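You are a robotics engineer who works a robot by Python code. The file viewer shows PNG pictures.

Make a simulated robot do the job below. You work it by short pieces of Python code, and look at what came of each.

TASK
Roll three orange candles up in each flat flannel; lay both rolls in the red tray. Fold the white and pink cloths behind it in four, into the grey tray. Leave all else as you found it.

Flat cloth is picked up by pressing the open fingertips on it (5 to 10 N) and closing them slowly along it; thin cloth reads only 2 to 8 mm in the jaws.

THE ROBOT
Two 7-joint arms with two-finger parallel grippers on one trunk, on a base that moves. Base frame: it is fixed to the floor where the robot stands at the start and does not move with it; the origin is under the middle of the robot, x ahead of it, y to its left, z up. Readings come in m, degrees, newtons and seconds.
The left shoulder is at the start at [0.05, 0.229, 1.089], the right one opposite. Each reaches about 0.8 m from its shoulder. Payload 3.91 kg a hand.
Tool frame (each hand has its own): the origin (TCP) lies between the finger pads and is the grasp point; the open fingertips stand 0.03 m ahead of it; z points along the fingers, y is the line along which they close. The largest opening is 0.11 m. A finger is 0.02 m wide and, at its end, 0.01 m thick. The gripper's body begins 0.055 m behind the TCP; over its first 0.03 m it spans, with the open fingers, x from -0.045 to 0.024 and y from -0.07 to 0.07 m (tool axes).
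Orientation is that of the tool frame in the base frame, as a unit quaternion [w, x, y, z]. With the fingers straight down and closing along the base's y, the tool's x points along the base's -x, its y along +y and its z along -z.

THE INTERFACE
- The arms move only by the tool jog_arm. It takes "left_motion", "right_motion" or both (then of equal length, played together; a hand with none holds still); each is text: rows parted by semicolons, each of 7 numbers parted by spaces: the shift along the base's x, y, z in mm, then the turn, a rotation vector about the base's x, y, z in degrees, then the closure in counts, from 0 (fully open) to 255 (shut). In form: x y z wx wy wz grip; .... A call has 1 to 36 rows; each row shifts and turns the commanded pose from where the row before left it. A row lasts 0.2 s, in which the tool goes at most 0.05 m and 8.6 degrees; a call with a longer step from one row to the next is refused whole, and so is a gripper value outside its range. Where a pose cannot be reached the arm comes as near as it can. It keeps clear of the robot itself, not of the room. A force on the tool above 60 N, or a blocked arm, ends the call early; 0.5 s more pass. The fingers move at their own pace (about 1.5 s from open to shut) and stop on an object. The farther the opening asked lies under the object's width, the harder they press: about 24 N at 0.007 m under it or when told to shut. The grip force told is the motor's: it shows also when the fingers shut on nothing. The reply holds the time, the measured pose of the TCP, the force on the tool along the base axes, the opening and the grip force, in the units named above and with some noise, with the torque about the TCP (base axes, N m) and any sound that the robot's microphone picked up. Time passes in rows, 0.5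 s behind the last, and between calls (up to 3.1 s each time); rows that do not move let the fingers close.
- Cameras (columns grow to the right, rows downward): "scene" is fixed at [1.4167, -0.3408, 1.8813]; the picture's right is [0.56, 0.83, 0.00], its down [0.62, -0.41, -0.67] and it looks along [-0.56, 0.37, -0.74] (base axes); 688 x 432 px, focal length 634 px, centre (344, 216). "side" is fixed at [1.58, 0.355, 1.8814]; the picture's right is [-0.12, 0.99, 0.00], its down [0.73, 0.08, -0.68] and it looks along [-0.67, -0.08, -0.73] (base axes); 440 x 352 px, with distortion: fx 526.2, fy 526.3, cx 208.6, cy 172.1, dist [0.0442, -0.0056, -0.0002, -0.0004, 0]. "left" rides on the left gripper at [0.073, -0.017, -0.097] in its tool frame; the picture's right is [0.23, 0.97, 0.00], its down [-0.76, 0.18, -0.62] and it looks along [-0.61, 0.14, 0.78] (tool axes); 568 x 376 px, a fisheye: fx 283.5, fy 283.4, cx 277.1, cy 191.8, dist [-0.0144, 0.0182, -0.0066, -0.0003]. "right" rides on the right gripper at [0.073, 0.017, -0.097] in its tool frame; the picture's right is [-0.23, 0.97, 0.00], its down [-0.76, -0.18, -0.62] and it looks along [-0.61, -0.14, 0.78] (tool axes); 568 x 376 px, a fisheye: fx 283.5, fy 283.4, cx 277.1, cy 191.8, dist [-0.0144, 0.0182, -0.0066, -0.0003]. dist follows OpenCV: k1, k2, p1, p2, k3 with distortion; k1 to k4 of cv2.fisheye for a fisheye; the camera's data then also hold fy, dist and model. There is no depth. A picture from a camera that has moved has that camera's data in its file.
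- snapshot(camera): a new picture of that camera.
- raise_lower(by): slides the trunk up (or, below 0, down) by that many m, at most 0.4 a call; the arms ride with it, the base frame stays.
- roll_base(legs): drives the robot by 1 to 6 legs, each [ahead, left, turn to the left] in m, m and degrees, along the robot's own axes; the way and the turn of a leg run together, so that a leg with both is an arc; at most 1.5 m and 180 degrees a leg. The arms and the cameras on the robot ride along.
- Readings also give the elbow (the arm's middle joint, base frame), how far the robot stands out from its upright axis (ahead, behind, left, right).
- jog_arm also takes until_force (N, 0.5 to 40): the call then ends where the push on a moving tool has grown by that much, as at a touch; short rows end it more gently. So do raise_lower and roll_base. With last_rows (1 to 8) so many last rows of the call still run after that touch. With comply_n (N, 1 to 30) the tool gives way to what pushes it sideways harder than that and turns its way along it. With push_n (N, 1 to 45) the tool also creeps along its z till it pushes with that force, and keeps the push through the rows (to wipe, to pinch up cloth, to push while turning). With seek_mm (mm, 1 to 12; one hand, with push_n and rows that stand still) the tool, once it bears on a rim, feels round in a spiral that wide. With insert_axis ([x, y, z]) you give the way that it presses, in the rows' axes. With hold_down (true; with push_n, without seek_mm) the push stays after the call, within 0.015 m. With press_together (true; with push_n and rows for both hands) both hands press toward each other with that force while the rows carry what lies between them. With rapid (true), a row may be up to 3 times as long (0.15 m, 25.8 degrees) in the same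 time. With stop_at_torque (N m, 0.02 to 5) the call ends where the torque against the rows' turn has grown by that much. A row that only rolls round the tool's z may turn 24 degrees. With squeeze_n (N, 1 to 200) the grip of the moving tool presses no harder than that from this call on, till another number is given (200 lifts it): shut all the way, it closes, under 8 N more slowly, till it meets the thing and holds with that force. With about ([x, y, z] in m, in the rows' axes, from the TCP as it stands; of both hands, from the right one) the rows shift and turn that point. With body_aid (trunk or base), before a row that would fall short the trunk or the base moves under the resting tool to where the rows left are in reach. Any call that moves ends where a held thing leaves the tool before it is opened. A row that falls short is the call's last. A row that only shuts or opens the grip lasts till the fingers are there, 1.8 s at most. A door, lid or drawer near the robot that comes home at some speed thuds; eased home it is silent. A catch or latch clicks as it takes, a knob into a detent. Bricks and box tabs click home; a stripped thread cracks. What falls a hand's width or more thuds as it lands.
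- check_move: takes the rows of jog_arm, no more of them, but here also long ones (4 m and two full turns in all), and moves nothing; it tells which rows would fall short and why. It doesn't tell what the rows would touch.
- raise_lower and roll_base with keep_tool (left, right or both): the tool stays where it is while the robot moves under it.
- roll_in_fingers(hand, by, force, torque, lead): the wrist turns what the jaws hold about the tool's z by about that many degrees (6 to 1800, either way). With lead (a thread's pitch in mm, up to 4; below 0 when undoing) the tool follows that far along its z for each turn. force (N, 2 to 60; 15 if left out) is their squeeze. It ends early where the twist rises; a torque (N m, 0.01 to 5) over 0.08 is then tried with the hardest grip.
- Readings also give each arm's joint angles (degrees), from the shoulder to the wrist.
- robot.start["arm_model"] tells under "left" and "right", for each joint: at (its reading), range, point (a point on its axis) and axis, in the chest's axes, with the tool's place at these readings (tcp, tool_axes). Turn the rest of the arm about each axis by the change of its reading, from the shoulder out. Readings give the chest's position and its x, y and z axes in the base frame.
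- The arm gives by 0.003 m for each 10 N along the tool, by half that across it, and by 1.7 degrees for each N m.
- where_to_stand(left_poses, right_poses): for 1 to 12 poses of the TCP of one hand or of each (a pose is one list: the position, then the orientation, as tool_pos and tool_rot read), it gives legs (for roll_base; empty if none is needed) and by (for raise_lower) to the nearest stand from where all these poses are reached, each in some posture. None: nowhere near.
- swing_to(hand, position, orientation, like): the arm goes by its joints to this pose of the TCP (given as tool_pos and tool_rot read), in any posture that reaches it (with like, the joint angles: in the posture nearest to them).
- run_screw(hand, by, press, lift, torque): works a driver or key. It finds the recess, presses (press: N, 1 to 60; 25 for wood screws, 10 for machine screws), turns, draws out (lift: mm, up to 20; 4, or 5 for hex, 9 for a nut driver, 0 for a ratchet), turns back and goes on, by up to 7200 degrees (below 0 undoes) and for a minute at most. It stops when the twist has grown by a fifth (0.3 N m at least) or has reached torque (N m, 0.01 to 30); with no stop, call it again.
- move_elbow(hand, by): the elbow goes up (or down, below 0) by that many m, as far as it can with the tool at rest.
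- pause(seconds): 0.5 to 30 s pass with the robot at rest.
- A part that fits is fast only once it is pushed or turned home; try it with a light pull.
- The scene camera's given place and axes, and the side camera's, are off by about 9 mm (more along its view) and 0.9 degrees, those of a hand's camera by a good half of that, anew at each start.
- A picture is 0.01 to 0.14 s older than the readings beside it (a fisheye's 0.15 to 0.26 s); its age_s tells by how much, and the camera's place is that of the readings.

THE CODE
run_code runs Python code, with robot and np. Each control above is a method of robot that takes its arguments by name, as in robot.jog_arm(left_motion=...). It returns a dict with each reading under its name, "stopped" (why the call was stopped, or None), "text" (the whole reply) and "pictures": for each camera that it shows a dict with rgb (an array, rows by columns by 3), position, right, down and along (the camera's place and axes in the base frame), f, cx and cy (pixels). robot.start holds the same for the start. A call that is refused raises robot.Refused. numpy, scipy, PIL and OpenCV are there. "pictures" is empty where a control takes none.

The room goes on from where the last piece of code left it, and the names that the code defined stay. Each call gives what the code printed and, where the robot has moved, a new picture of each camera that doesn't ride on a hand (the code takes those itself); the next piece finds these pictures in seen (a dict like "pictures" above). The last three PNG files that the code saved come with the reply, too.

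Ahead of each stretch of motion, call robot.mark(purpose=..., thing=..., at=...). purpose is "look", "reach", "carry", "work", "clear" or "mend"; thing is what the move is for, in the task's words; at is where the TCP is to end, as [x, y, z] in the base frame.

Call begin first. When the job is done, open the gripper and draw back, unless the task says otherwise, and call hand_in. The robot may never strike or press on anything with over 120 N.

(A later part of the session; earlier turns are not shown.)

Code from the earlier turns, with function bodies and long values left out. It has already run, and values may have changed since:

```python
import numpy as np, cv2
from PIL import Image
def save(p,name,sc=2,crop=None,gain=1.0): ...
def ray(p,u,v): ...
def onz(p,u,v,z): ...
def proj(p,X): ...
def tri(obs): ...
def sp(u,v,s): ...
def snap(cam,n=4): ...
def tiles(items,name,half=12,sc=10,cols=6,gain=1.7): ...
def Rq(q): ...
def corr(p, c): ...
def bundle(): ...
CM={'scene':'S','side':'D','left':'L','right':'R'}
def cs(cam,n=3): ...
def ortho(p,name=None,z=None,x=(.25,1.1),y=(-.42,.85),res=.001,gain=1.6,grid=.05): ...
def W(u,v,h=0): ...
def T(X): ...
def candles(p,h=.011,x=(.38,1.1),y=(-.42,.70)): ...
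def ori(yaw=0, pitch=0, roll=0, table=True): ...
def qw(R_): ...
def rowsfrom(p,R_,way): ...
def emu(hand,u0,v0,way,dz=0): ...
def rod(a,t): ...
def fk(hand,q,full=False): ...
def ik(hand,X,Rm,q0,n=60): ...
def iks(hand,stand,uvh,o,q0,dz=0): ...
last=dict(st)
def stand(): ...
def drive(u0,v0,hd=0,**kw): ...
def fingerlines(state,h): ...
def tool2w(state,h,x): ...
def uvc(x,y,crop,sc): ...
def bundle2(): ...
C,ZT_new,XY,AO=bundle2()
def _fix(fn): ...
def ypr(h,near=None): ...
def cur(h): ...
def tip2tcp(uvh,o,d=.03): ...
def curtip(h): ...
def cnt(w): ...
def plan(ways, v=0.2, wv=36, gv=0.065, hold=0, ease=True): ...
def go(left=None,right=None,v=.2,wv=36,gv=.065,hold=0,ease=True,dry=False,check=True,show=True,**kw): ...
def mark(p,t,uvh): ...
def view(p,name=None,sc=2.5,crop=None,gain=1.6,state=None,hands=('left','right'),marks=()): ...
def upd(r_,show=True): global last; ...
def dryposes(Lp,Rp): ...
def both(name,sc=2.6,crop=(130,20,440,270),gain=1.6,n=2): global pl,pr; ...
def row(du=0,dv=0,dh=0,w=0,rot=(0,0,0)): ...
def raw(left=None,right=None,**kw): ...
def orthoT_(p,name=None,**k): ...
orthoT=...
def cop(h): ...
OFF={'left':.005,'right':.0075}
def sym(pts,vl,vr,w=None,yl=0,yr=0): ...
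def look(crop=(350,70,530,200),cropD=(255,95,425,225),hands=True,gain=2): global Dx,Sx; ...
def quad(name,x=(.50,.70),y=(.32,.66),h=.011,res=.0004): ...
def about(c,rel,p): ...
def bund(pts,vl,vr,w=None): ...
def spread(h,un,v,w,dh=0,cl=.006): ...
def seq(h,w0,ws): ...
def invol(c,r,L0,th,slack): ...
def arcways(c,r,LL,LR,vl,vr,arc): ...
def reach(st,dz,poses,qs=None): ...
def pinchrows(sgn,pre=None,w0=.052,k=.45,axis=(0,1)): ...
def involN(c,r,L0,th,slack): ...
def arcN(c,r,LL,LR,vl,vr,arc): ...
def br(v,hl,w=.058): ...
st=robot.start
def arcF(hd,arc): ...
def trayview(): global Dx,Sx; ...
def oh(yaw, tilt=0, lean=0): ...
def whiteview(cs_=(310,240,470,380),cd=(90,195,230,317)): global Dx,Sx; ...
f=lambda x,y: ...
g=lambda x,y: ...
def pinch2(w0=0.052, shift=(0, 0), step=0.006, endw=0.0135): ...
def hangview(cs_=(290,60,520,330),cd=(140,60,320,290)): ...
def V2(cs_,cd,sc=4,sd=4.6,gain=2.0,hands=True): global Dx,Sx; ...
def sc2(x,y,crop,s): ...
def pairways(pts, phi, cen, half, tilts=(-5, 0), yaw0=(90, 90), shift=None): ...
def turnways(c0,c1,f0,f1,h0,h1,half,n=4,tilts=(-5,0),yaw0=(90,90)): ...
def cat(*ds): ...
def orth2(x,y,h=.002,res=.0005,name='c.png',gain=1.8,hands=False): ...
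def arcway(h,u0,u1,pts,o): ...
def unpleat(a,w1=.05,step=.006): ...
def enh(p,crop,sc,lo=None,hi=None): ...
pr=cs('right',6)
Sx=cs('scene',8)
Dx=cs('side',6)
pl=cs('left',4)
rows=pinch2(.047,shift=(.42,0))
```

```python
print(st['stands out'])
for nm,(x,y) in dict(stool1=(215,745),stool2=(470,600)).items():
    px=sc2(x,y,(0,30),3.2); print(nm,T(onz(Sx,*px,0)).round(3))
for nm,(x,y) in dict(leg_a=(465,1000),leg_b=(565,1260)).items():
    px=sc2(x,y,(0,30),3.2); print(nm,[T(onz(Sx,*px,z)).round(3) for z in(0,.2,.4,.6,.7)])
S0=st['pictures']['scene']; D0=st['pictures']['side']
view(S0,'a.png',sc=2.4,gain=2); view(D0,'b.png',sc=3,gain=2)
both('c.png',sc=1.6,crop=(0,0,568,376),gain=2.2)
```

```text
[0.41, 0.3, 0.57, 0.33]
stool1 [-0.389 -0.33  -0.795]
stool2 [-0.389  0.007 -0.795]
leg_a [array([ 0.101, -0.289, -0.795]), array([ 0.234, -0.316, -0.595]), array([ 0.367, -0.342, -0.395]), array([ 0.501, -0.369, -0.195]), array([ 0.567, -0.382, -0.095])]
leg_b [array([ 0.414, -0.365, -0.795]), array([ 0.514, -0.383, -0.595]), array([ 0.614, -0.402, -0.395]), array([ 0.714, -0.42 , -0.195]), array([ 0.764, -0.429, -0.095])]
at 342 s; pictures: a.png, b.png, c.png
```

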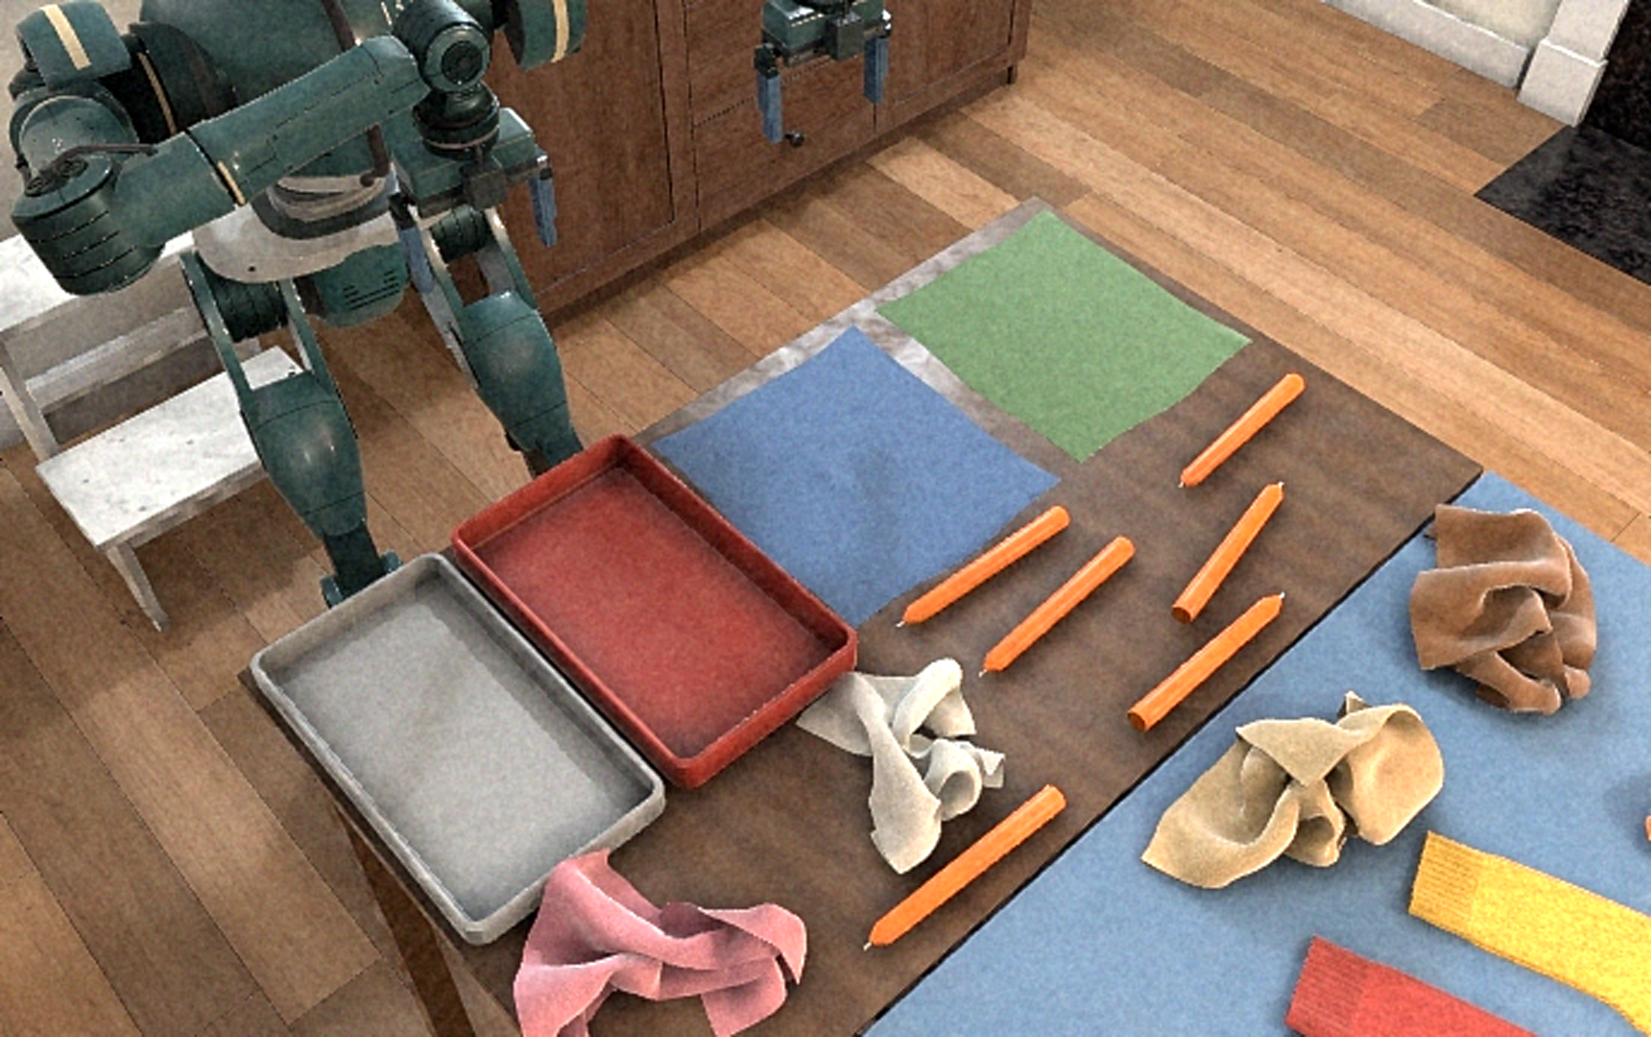

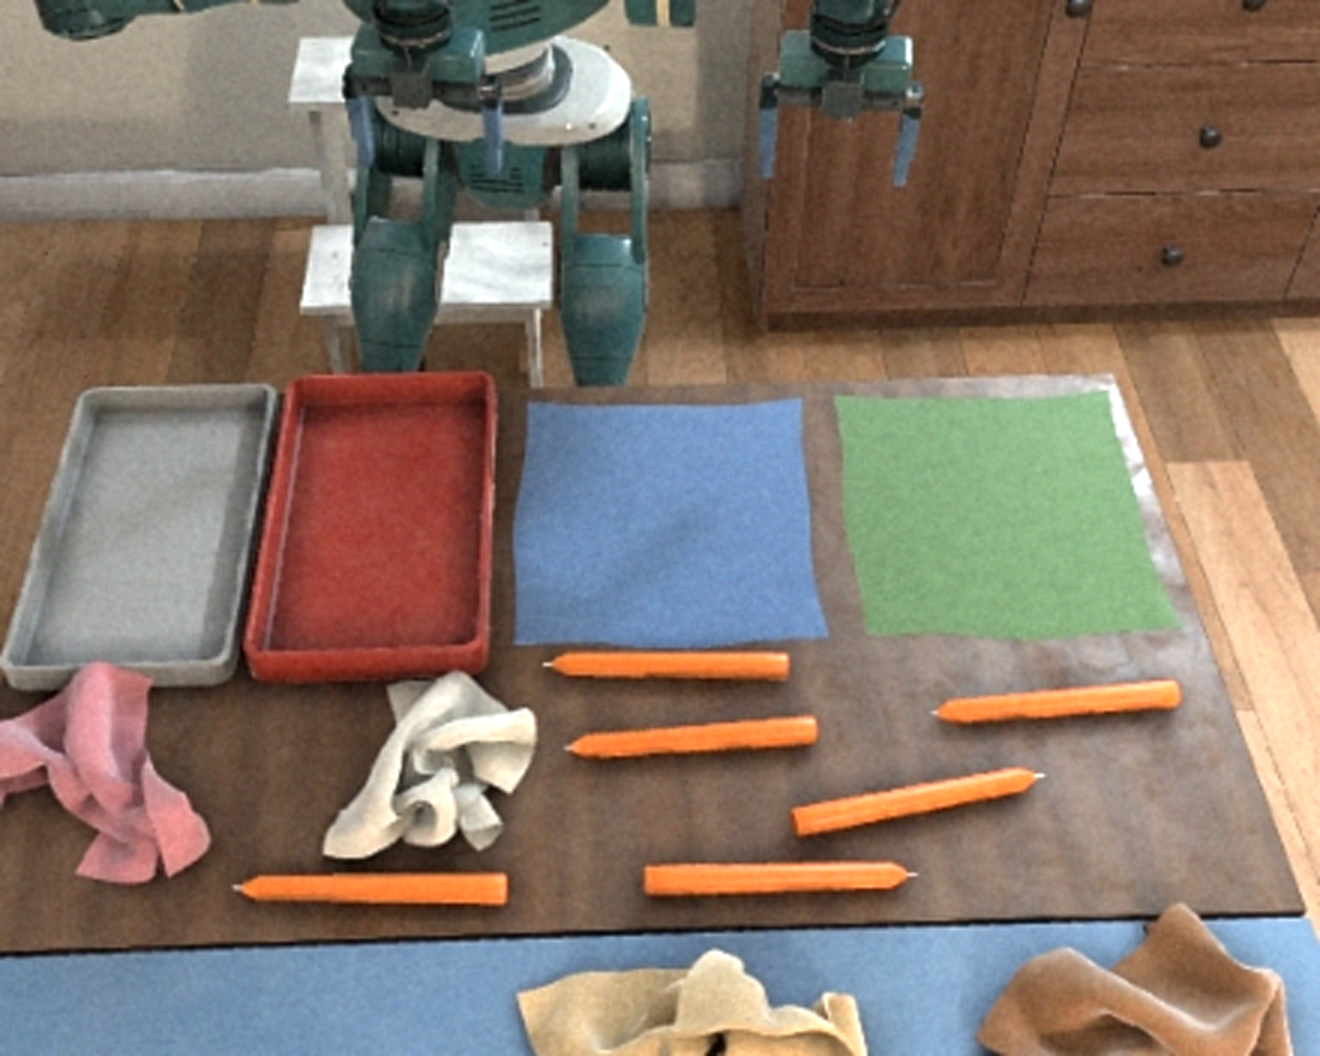

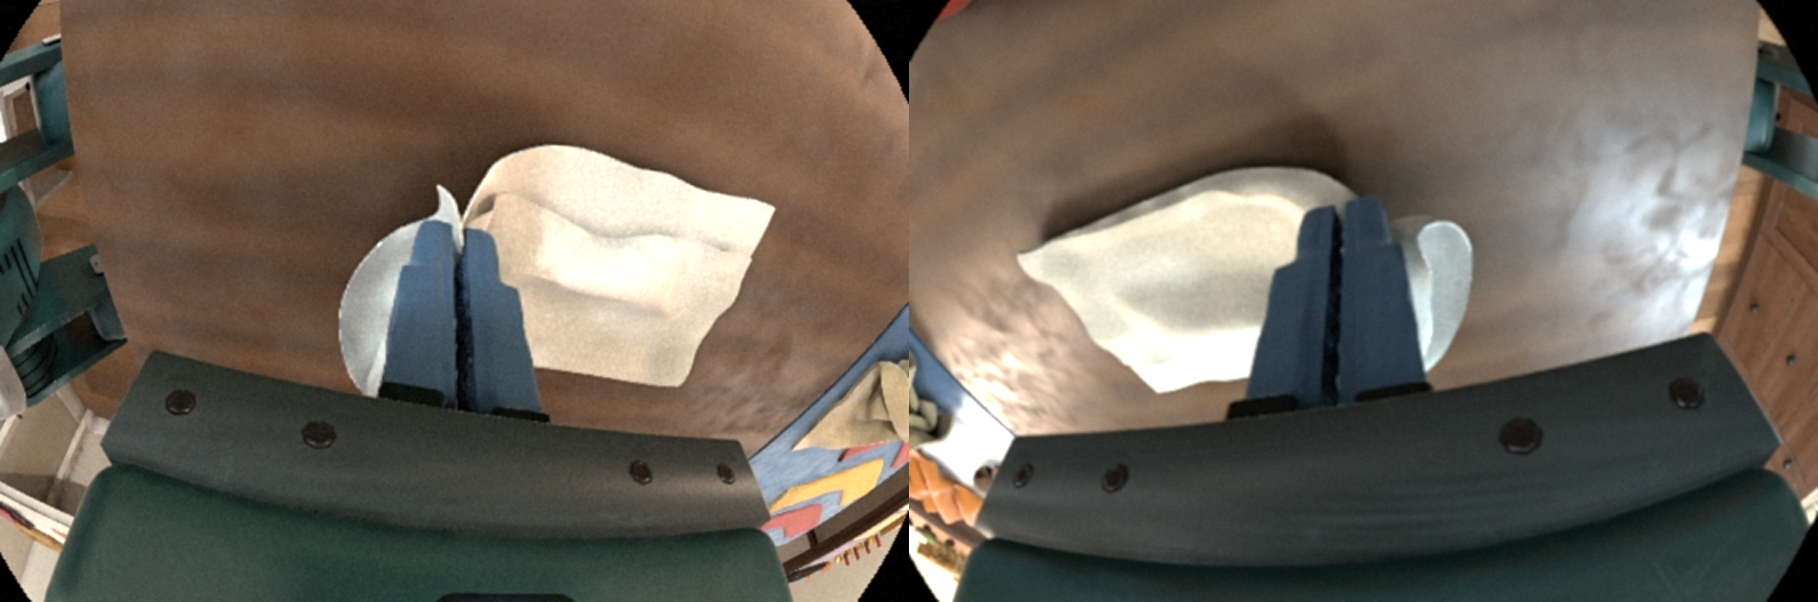

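```python
S0c=corr(S0,C[CM['scene']]);D0c=corr(D0,C[CM['side']])
for nm,a,b in (('r knee top',(300,385),(397,225)),('r knee front',(312,450),(395,285)),('l knee top',(505,300),(598,238)),('l knee front',(520,350),(600,290)),('hip front r',(255,272),(420,128))):
    X,e=tri([(S0c,a[0]/2.4,a[1]/2.4),(D0c,b[0]/3,b[1]/3)]); print(nm,X.round(3),e)
view(S0c,'a.png',sc=6,crop=(60,70,260,270),gain=2.2)
print(reach((.21,-.25,0),.043,[('left',(.66,-.24,.27),oh(-90,-4.5)),('right',(.66,-.334,.27),oh(90,-4.5)),('left',(.78,-.24,.08),oh(-90,-4.5)),('right',(.78,-.334,.08),oh(90,-4.5)),('left',(.50,-.24,.01),oh(-90,-4.5)),('right',(.50,-.334,.01),oh(90,-4.5))]))
```

```text
r knee top [ 0.025 -0.12   0.673] [0.0028, 0.0028]
r knee front [ 0.031 -0.133  0.58 ] [0.0043, 0.0043]
l knee top [0.044 0.134 0.692] [0.0011, 0.0011]
l knee front [0.055 0.137 0.62 ] [0.0019, 0.0019]
hip front r [-0.096 -0.108  0.742] [0.0043, 0.0043]
l e=0.000 j4=86 | r e=0.000 j4=94 | l e=0.000 j4=55 | r e=0.000 j4=65 | l e=0.000 j4=122 | r e=0.000 j4=130
at 342 s; pictures: a.png
```

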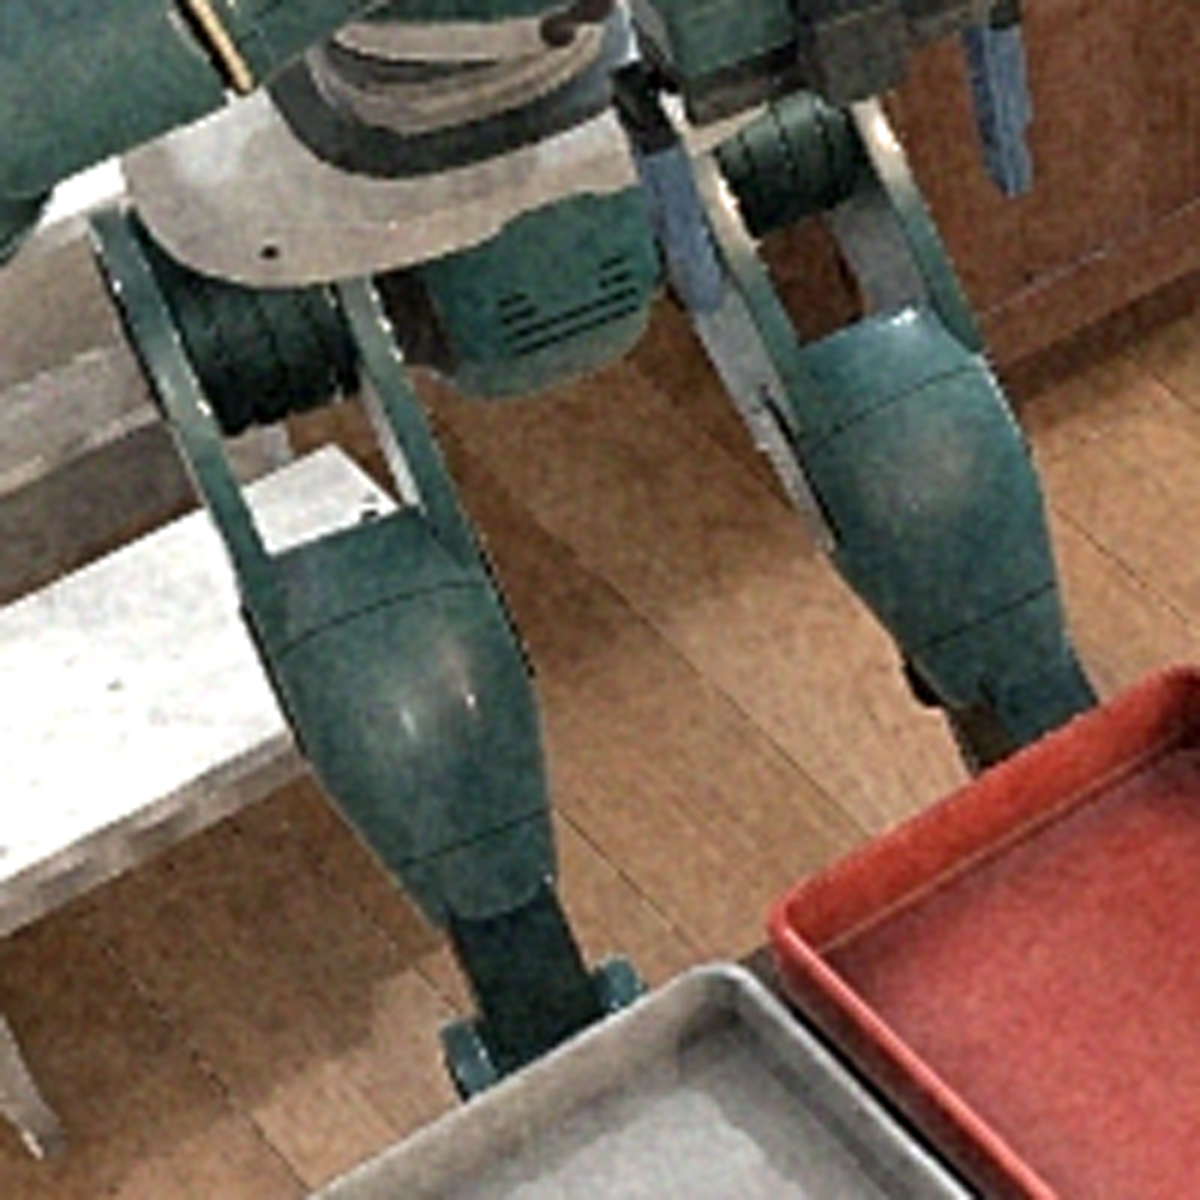

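```python
def pair2(pts,half=.047,tl=-4.5,du=.002):
    # pts: (u,v,h) of the pair's middle, hands side by side, closing along u
    return dict(left=[((u,v+half,h+OFF['left']),oh(-90,tl),None) for u,v,h in pts],right=[((u+du,v-half,h+OFF['right']),oh(90,tl),None) for u,v,h in pts])
mark('carry','white cloth',(0.64,-0.287,0.27))
w_=pair2([(.685,.197,.125),(.725,.195,.19),(.735,.165,.25),(.733,.10,.27),(.733,.035,.272)])
r=go(**w_,v=.14)
V2((230,60,440,280),(130,80,290,230),sc=4,sd=5,gain=1.7,hands=False)
both('b.png',sc=2.4,n=4,crop=(100,0,470,300))
```

```text
t=345.5 stopped=
  l tip=[0.7338 0.0814 0.2768] o=[-90.   0.  -5.] F=[-0.2  0.4  0.1] w=0.0027 gf=23.8
  r tip=[ 0.7346 -0.0126  0.2796] o=[90. -0.  5.] F=[-0.2  0.3  0.3] w=0.0015 gf=23.8
   stops so far : 1
at 347 s; pictures: scene, side, a.png, b.png
```

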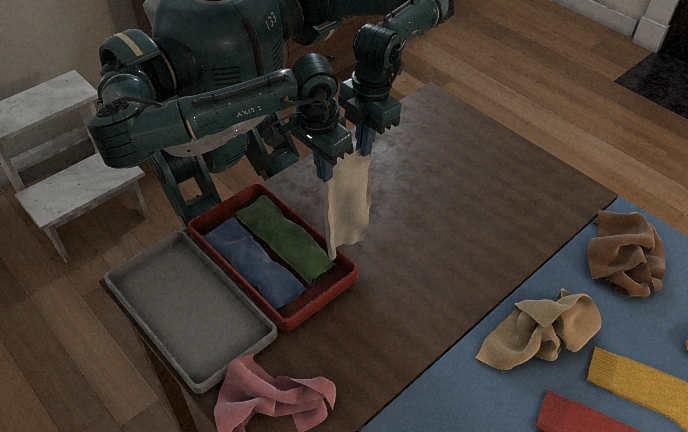

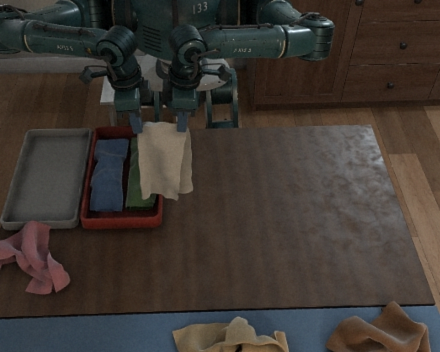

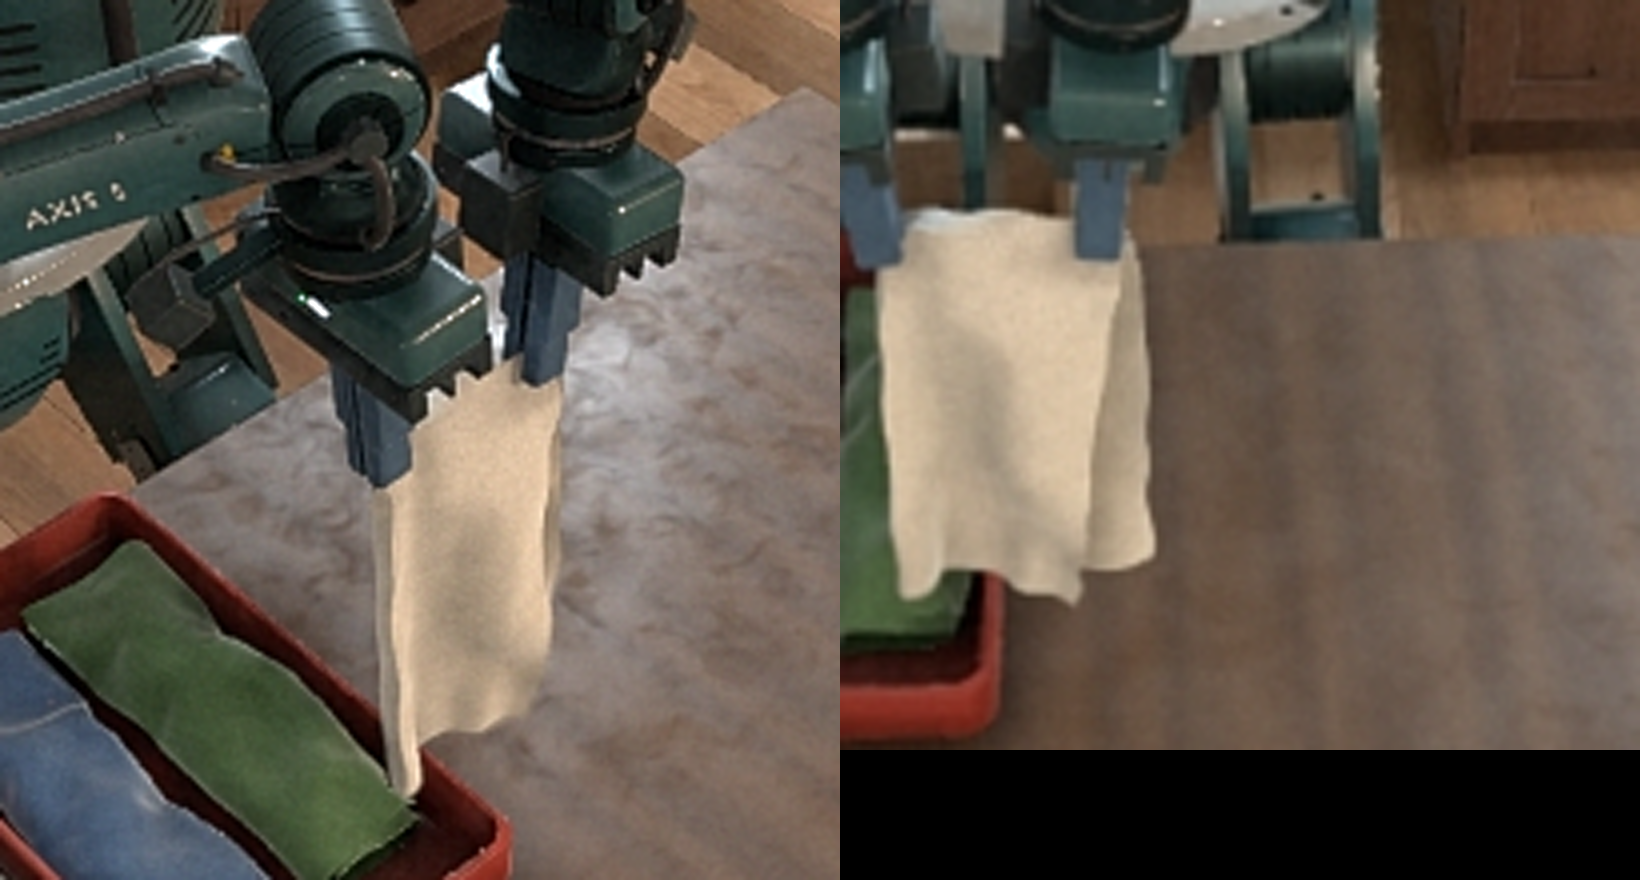

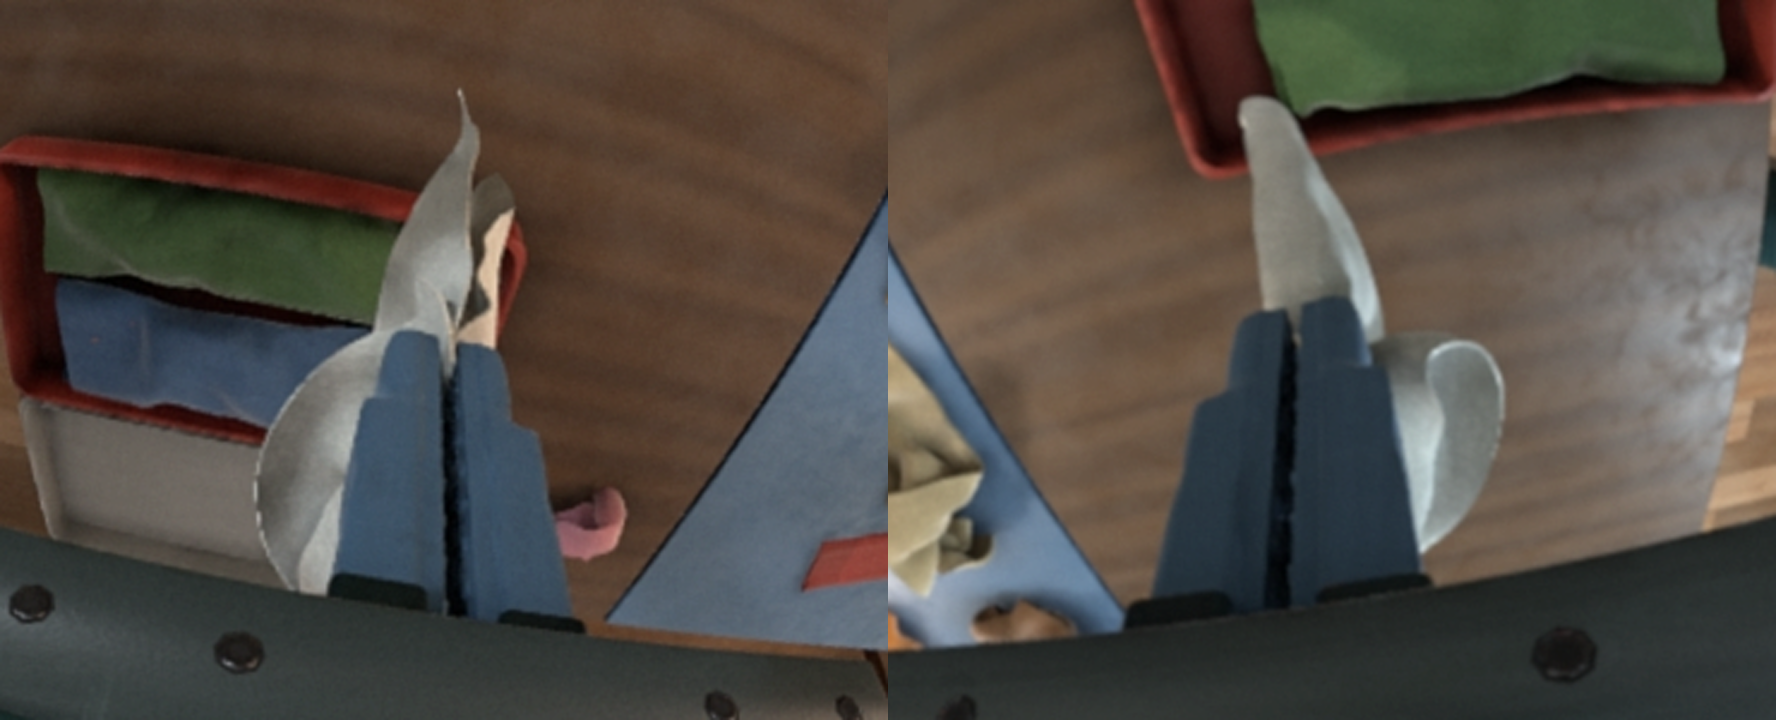

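```python
a=sc2(405,800,(230,60),4);b=sc2(915-840,600,(130,80),5)
X,e=tri([(Sx,*a),(Dx,*b)]);print('fold corner',T(X).round(4),e)
a=sc2(520,718,(230,60),4);b=sc2(1075-840,603,(130,80),5)
X,e=tri([(Sx,*a),(Dx,*b)]);print('top corner',T(X).round(4),e)
r=drive(.19,-.252,0)
V2((80,100,330,400),(0,80,160,260),sc=3.2,sd=5,gain=1.8,hands=False)
both('b.png',sc=2.,n=4,crop=(50,0,520,320))
```

```text
fold corner [ 0.754  -0.0197  0.0554] [0.0005, 0.0005]
top corner [0.7547 0.0614 0.0534] [0.0023, 0.0023]
t=353.5 stopped=stopped in leg 1: the robot was blocked (the scanner: something stands in the base's way);
  l tip=[ 0.6695 -0.1381  0.2764] o=[-90.   0.  -5.] F=[0.2 0.1 0. ] w=0.0027 gf=24.0
  r tip=[ 0.6699 -0.2321  0.2791] o=[90. -0.  5.] F=[ 0.   0.2 -0.1] w=0.0015 gf=23.4
   stops so far : 2
stand [ 0.2186 -0.1539 -0.3   ]
at 354 s; pictures: scene, side, a.png, b.png
```

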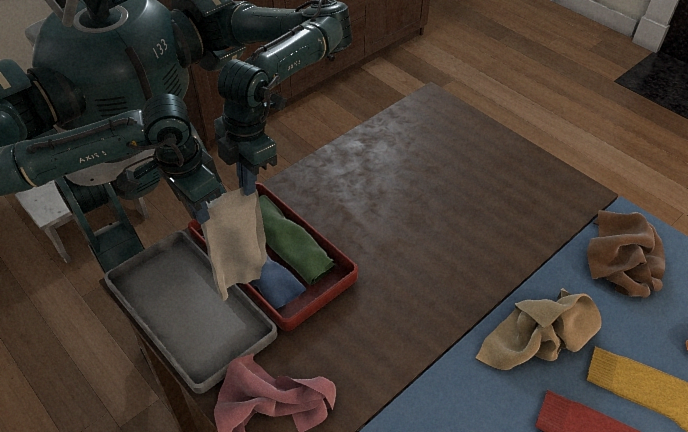

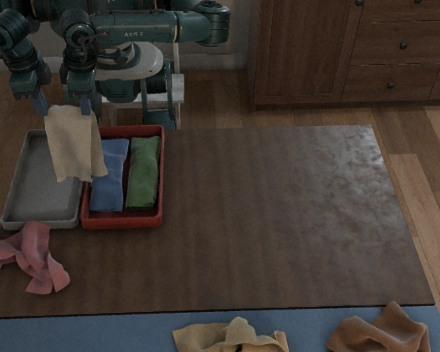

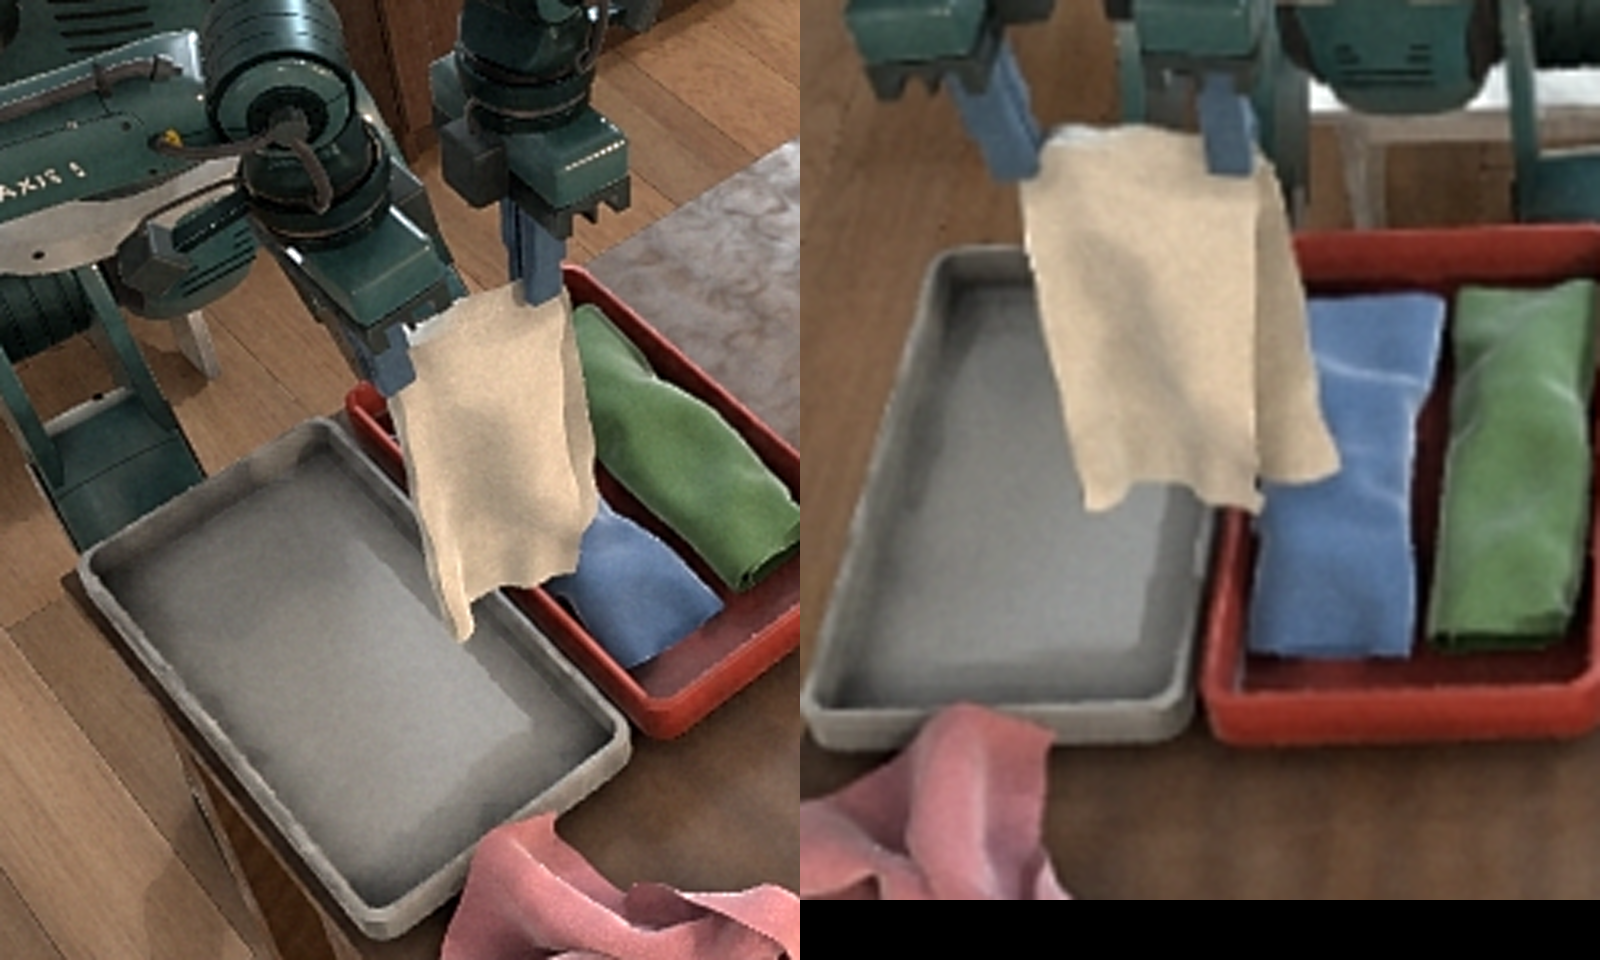

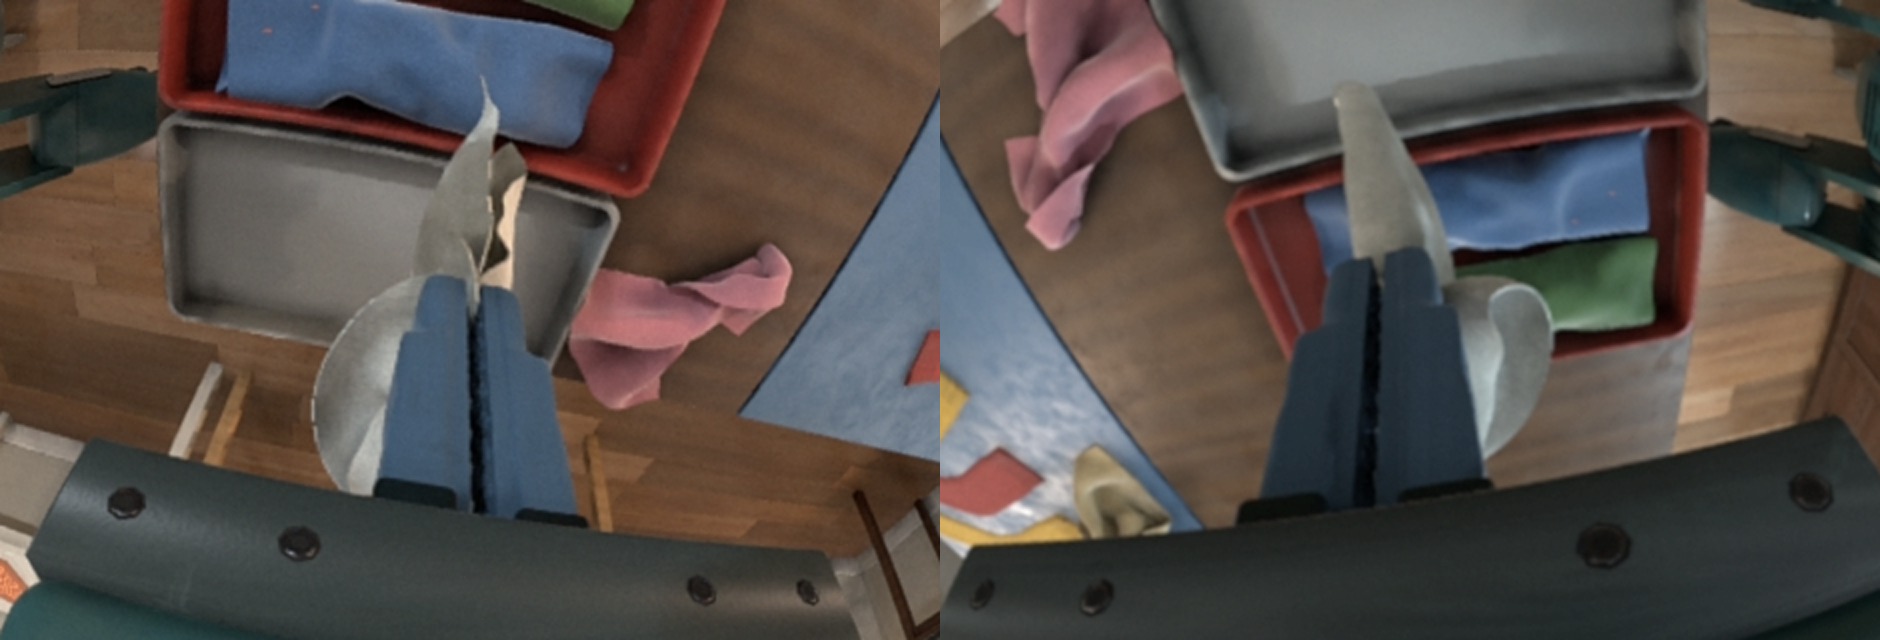

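```python
print(r['text'][:400])
a=sc2(462,640,(80,100),3.2);b=sc2(1098-800,511,(0,80),5)
X,e=tri([(Sx,*a),(Dx,*b)]);print('fold corner',T(X).round(4),e)
a=sc2(578,565,(80,100),3.2);b=sc2(1258-800,512,(0,80),5)
X,e=tri([(Sx,*a),(Dx,*b),(pl,*sc2(512,143,(50,0),2))]);print('top corner',T(X).round(4),e)
b=sc2(1340-800,468,(0,80),5)
X,e=tri([(Dx,*b),(pl,*sc2(482,75,(50,0),2))]);print('bottom corner',T(X).round(4),e)
ims=[orthoT(p,h=.028+o,x=(.42,.84),y=(-.42,-.13),res=.0006,grid=.02,gain=g) for p,o,g in((Dx,0,2),(Sx,0,2),(pr,.0075,1.8),(pl,.005,1.8))]
Image.fromarray(np.hstack(ims)).save('a.png')
```

```text
time_s: 353.5
left_tool_pos: [0.6821, -0.0388, 1.1013]
left_tool_rot: [0.03, 0.654, 0.756, -0.027]
left_force: [0.2, 0.1, 0.0]
left_ft_torque: [-0.04, 0.02, -0.01]
left_grip_width: 0.0027
left_gripper_force: 24.0
left_joint angles: [107.9, 17.4, -85.0, 85.8, 108.2, -96.9, -18.6]
left_elbow: [0.529, 0.2289, 1.227]
right_tool_pos: [0.6965, -0.1365, 1.104]
right_tool_rot: [-0.026, 0.755, -0.655, -0.0
fold corner [ 0.6936 -0.2416  0.0632] [0.0007, 0.0007]
top corner [ 0.6997 -0.1565  0.0666] [0.0021, 0.0023, 0.0028]
bottom corner [ 0.6723 -0.118   0.0673] [0.0014, 0.0014]
at 354 s; pictures: a.png
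```

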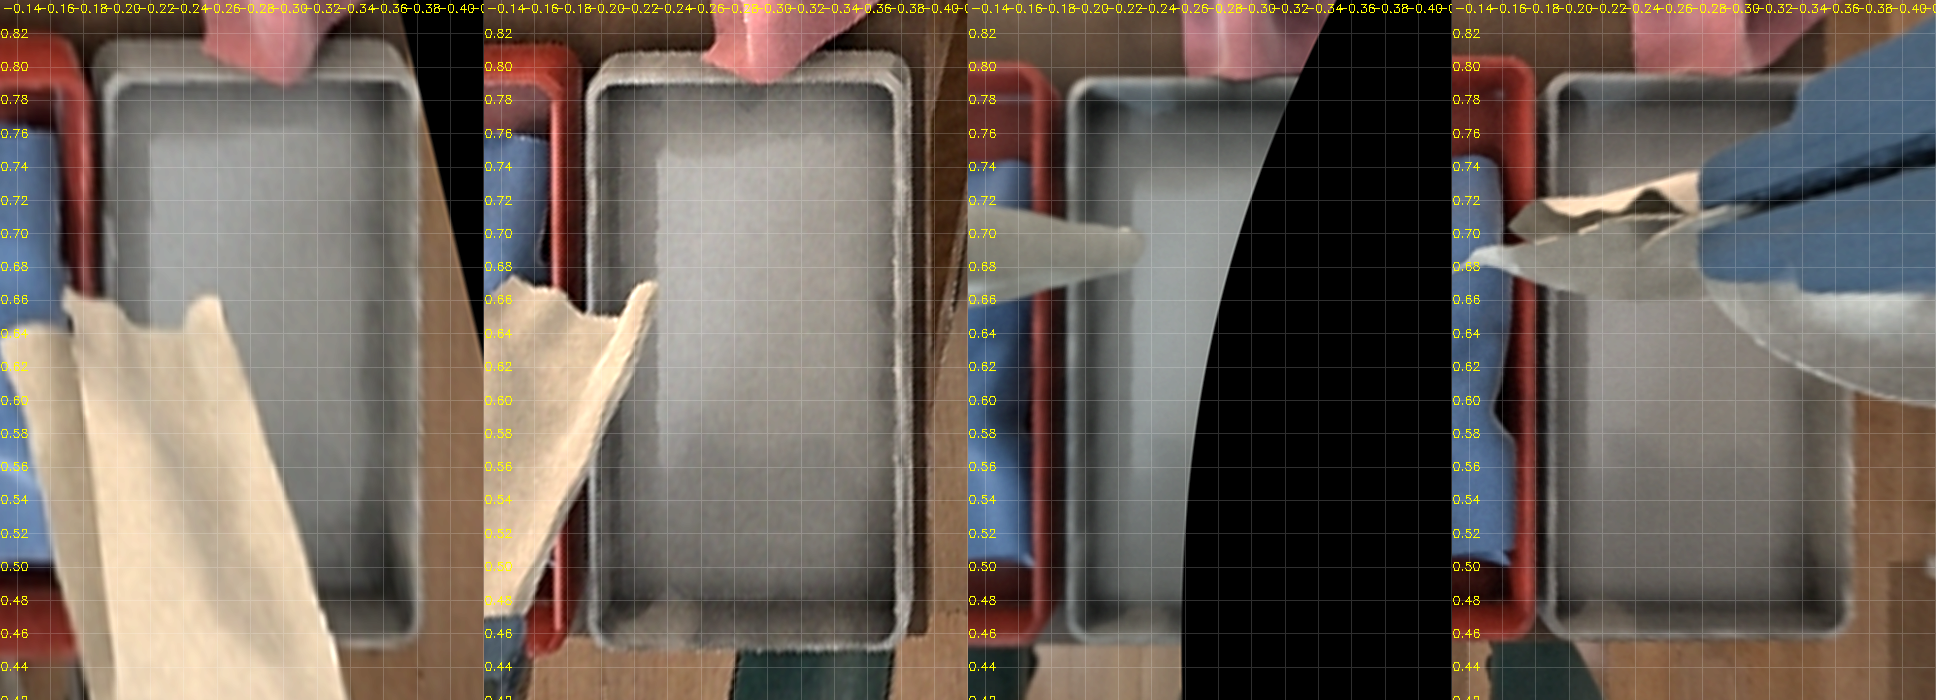

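```python
mark('carry','white cloth',(0.748,-0.296,0.103))
vc=-.296
w_=pair2([(.645,-.24,.27),(.615,-.288,.255),(.608,vc,.228),(.628,vc,.211),(.665,vc,.203),(.705,vc,.172),(.735,vc,.135),(.748,vc,.105)],du=.0005)
r=go(**w_,v=[.11,.1,.07,.06,.07,.08,.08,.07])
V2((100,170,300,400),(0,90,140,250),sc=4.2,sd=5.8,gain=1.8,hands=False)
both('b.png',sc=2.,n=4,crop=(50,0,520,320))
```

```text
t=358.5 stopped=
  l tip=[ 0.748  -0.2492  0.1096] o=[-90.   0.  -5.] F=[0.  0.  0.1] w=0.0027 gf=24.3
  r tip=[ 0.7486 -0.3422  0.1122] o=[90. -0.  5.] F=[-0.3  0.6  0.1] w=0.0015 gf=24.5
   stops so far : 2
at 359 s; pictures: scene, side, a.png, b.png
```

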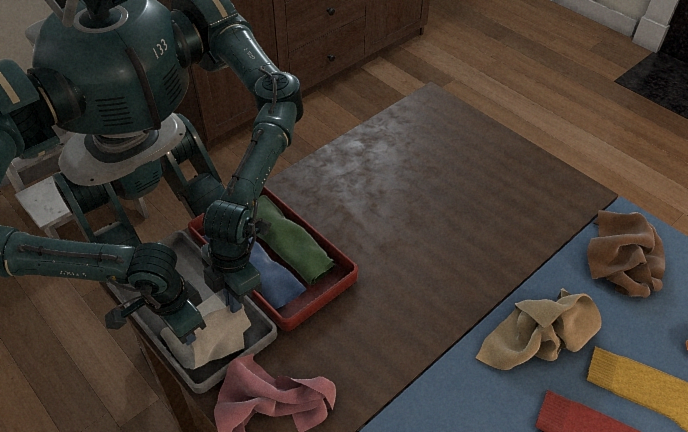

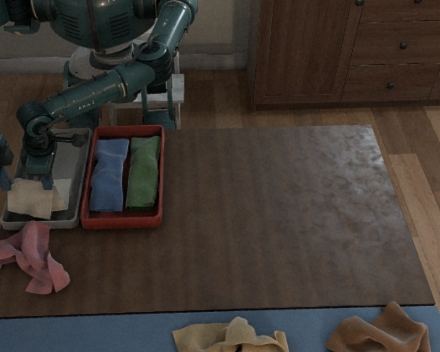

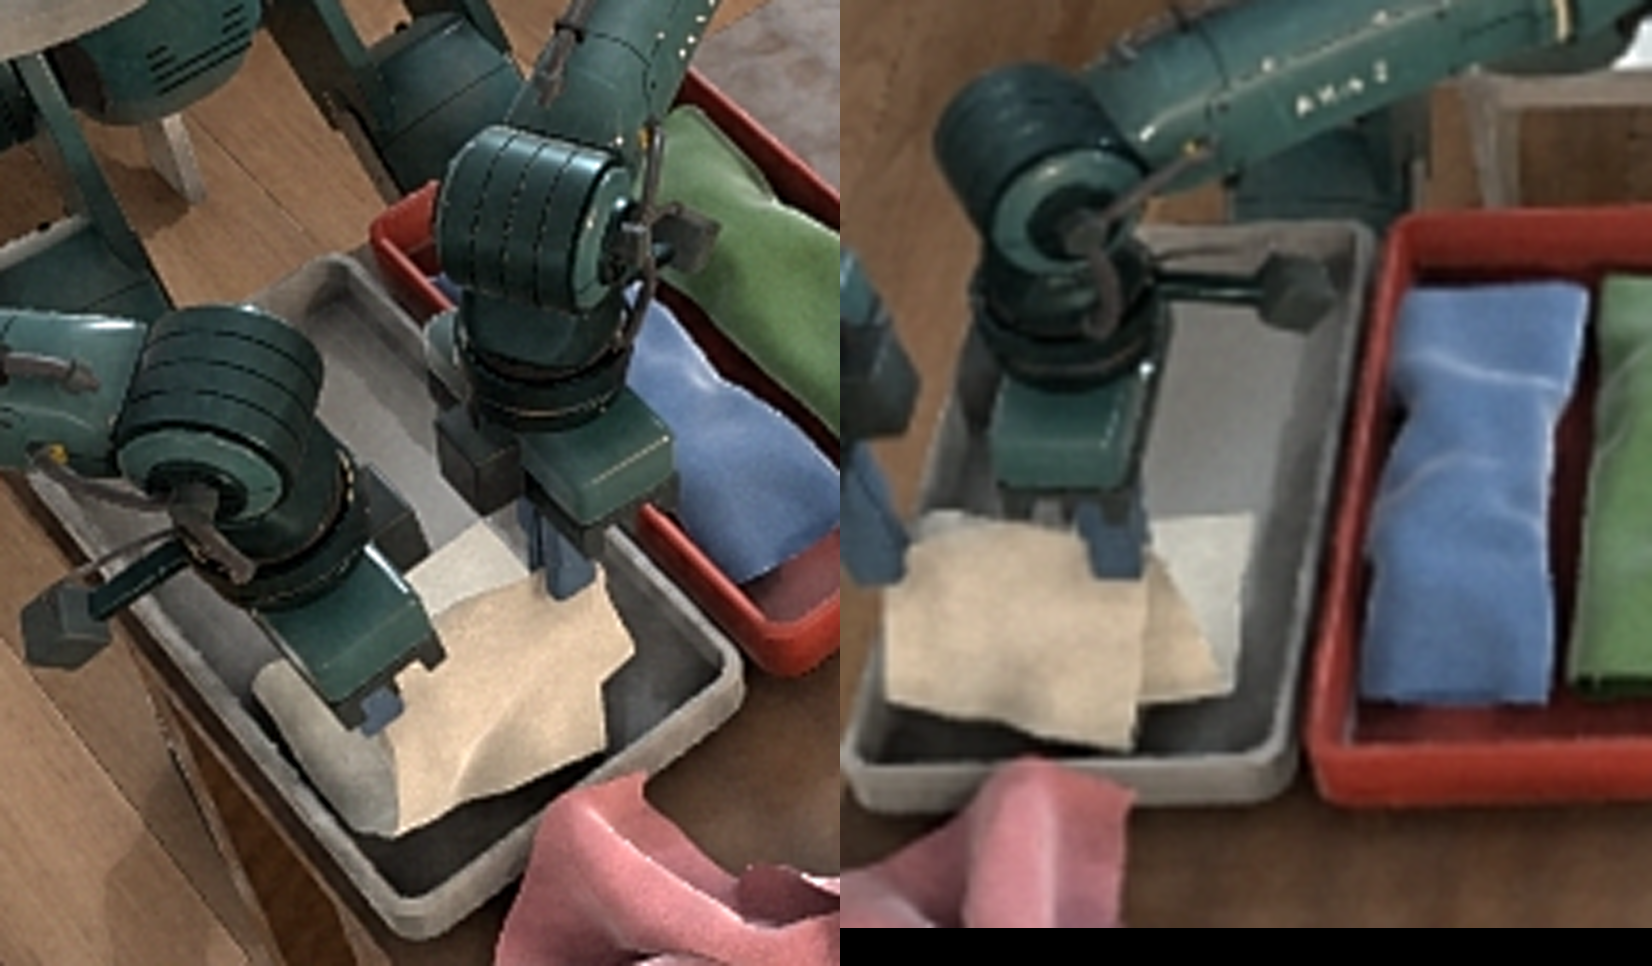

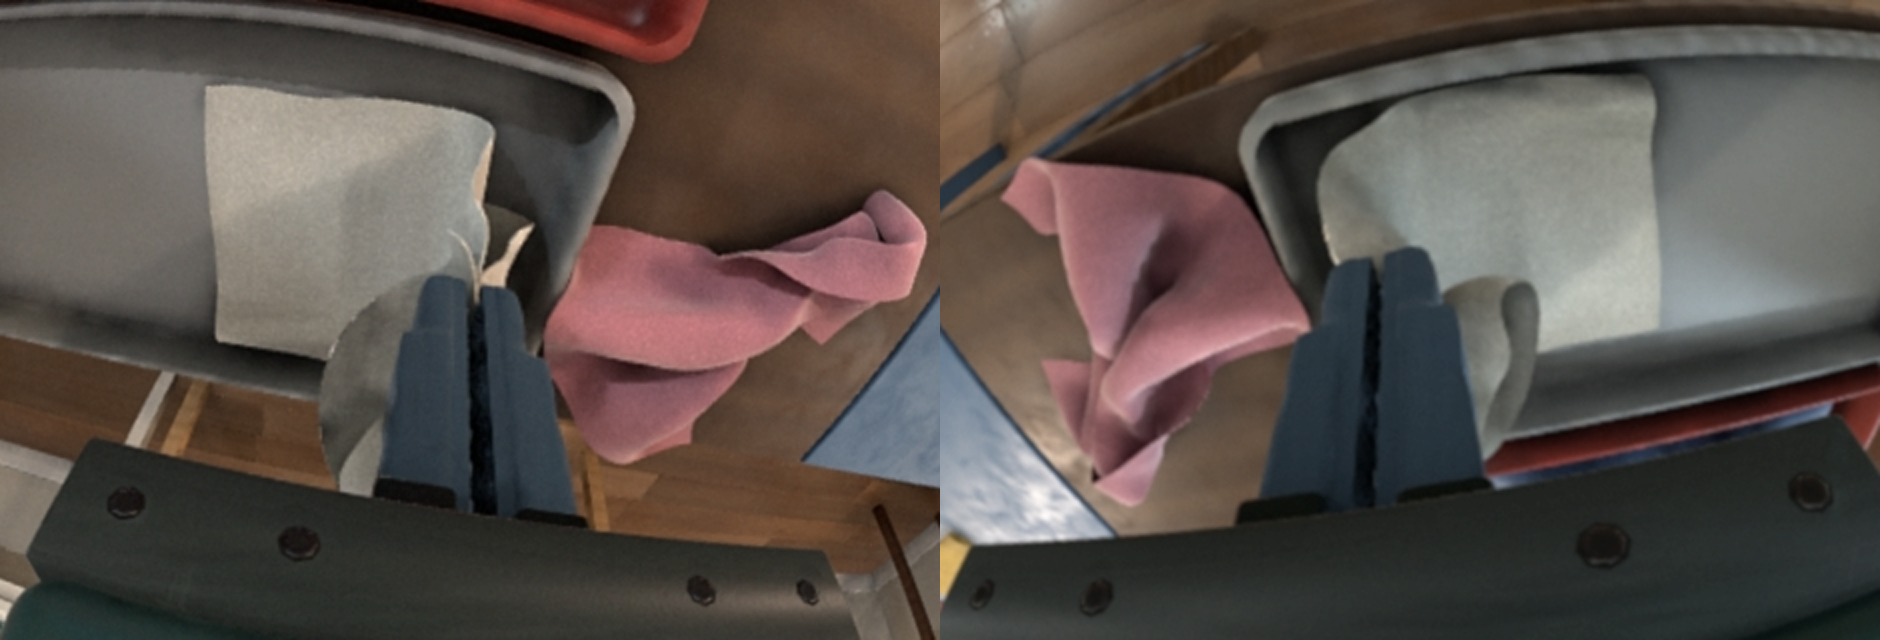

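```python
ims=[orthoT(p,h=.006+o,x=(.58,.82),y=(-.40,-.17),res=.0005,grid=.02,gain=g) for p,o,g in((Dx,0,2),(Sx,0,2),(pr,.0075,1.8),(pl,.005,1.8))]
Image.fromarray(np.hstack(ims)).save('a.png')
for nm,a,b in(('inner bend',(633,652),(1232,692)),('outer bend',(605,750),(1135,750)),('fold bend',(395,836),(886,695))):
    X,e=tri([(Sx,*sc2(*a,(100,170),4.2)),(Dx,*sc2(b[0]-840,b[1],(0,90),5.8))]);print(nm,T(X).round(4),e)
```

```text
inner bend [ 0.7449 -0.2232  0.0143] [0.0004, 0.0004]
outer bend [ 0.7744 -0.262   0.0103] [0.0009, 0.0009]
fold bend [ 0.7652 -0.3626  0.0421] [0.0006, 0.0006]
at 359 s; pictures: a.png
```

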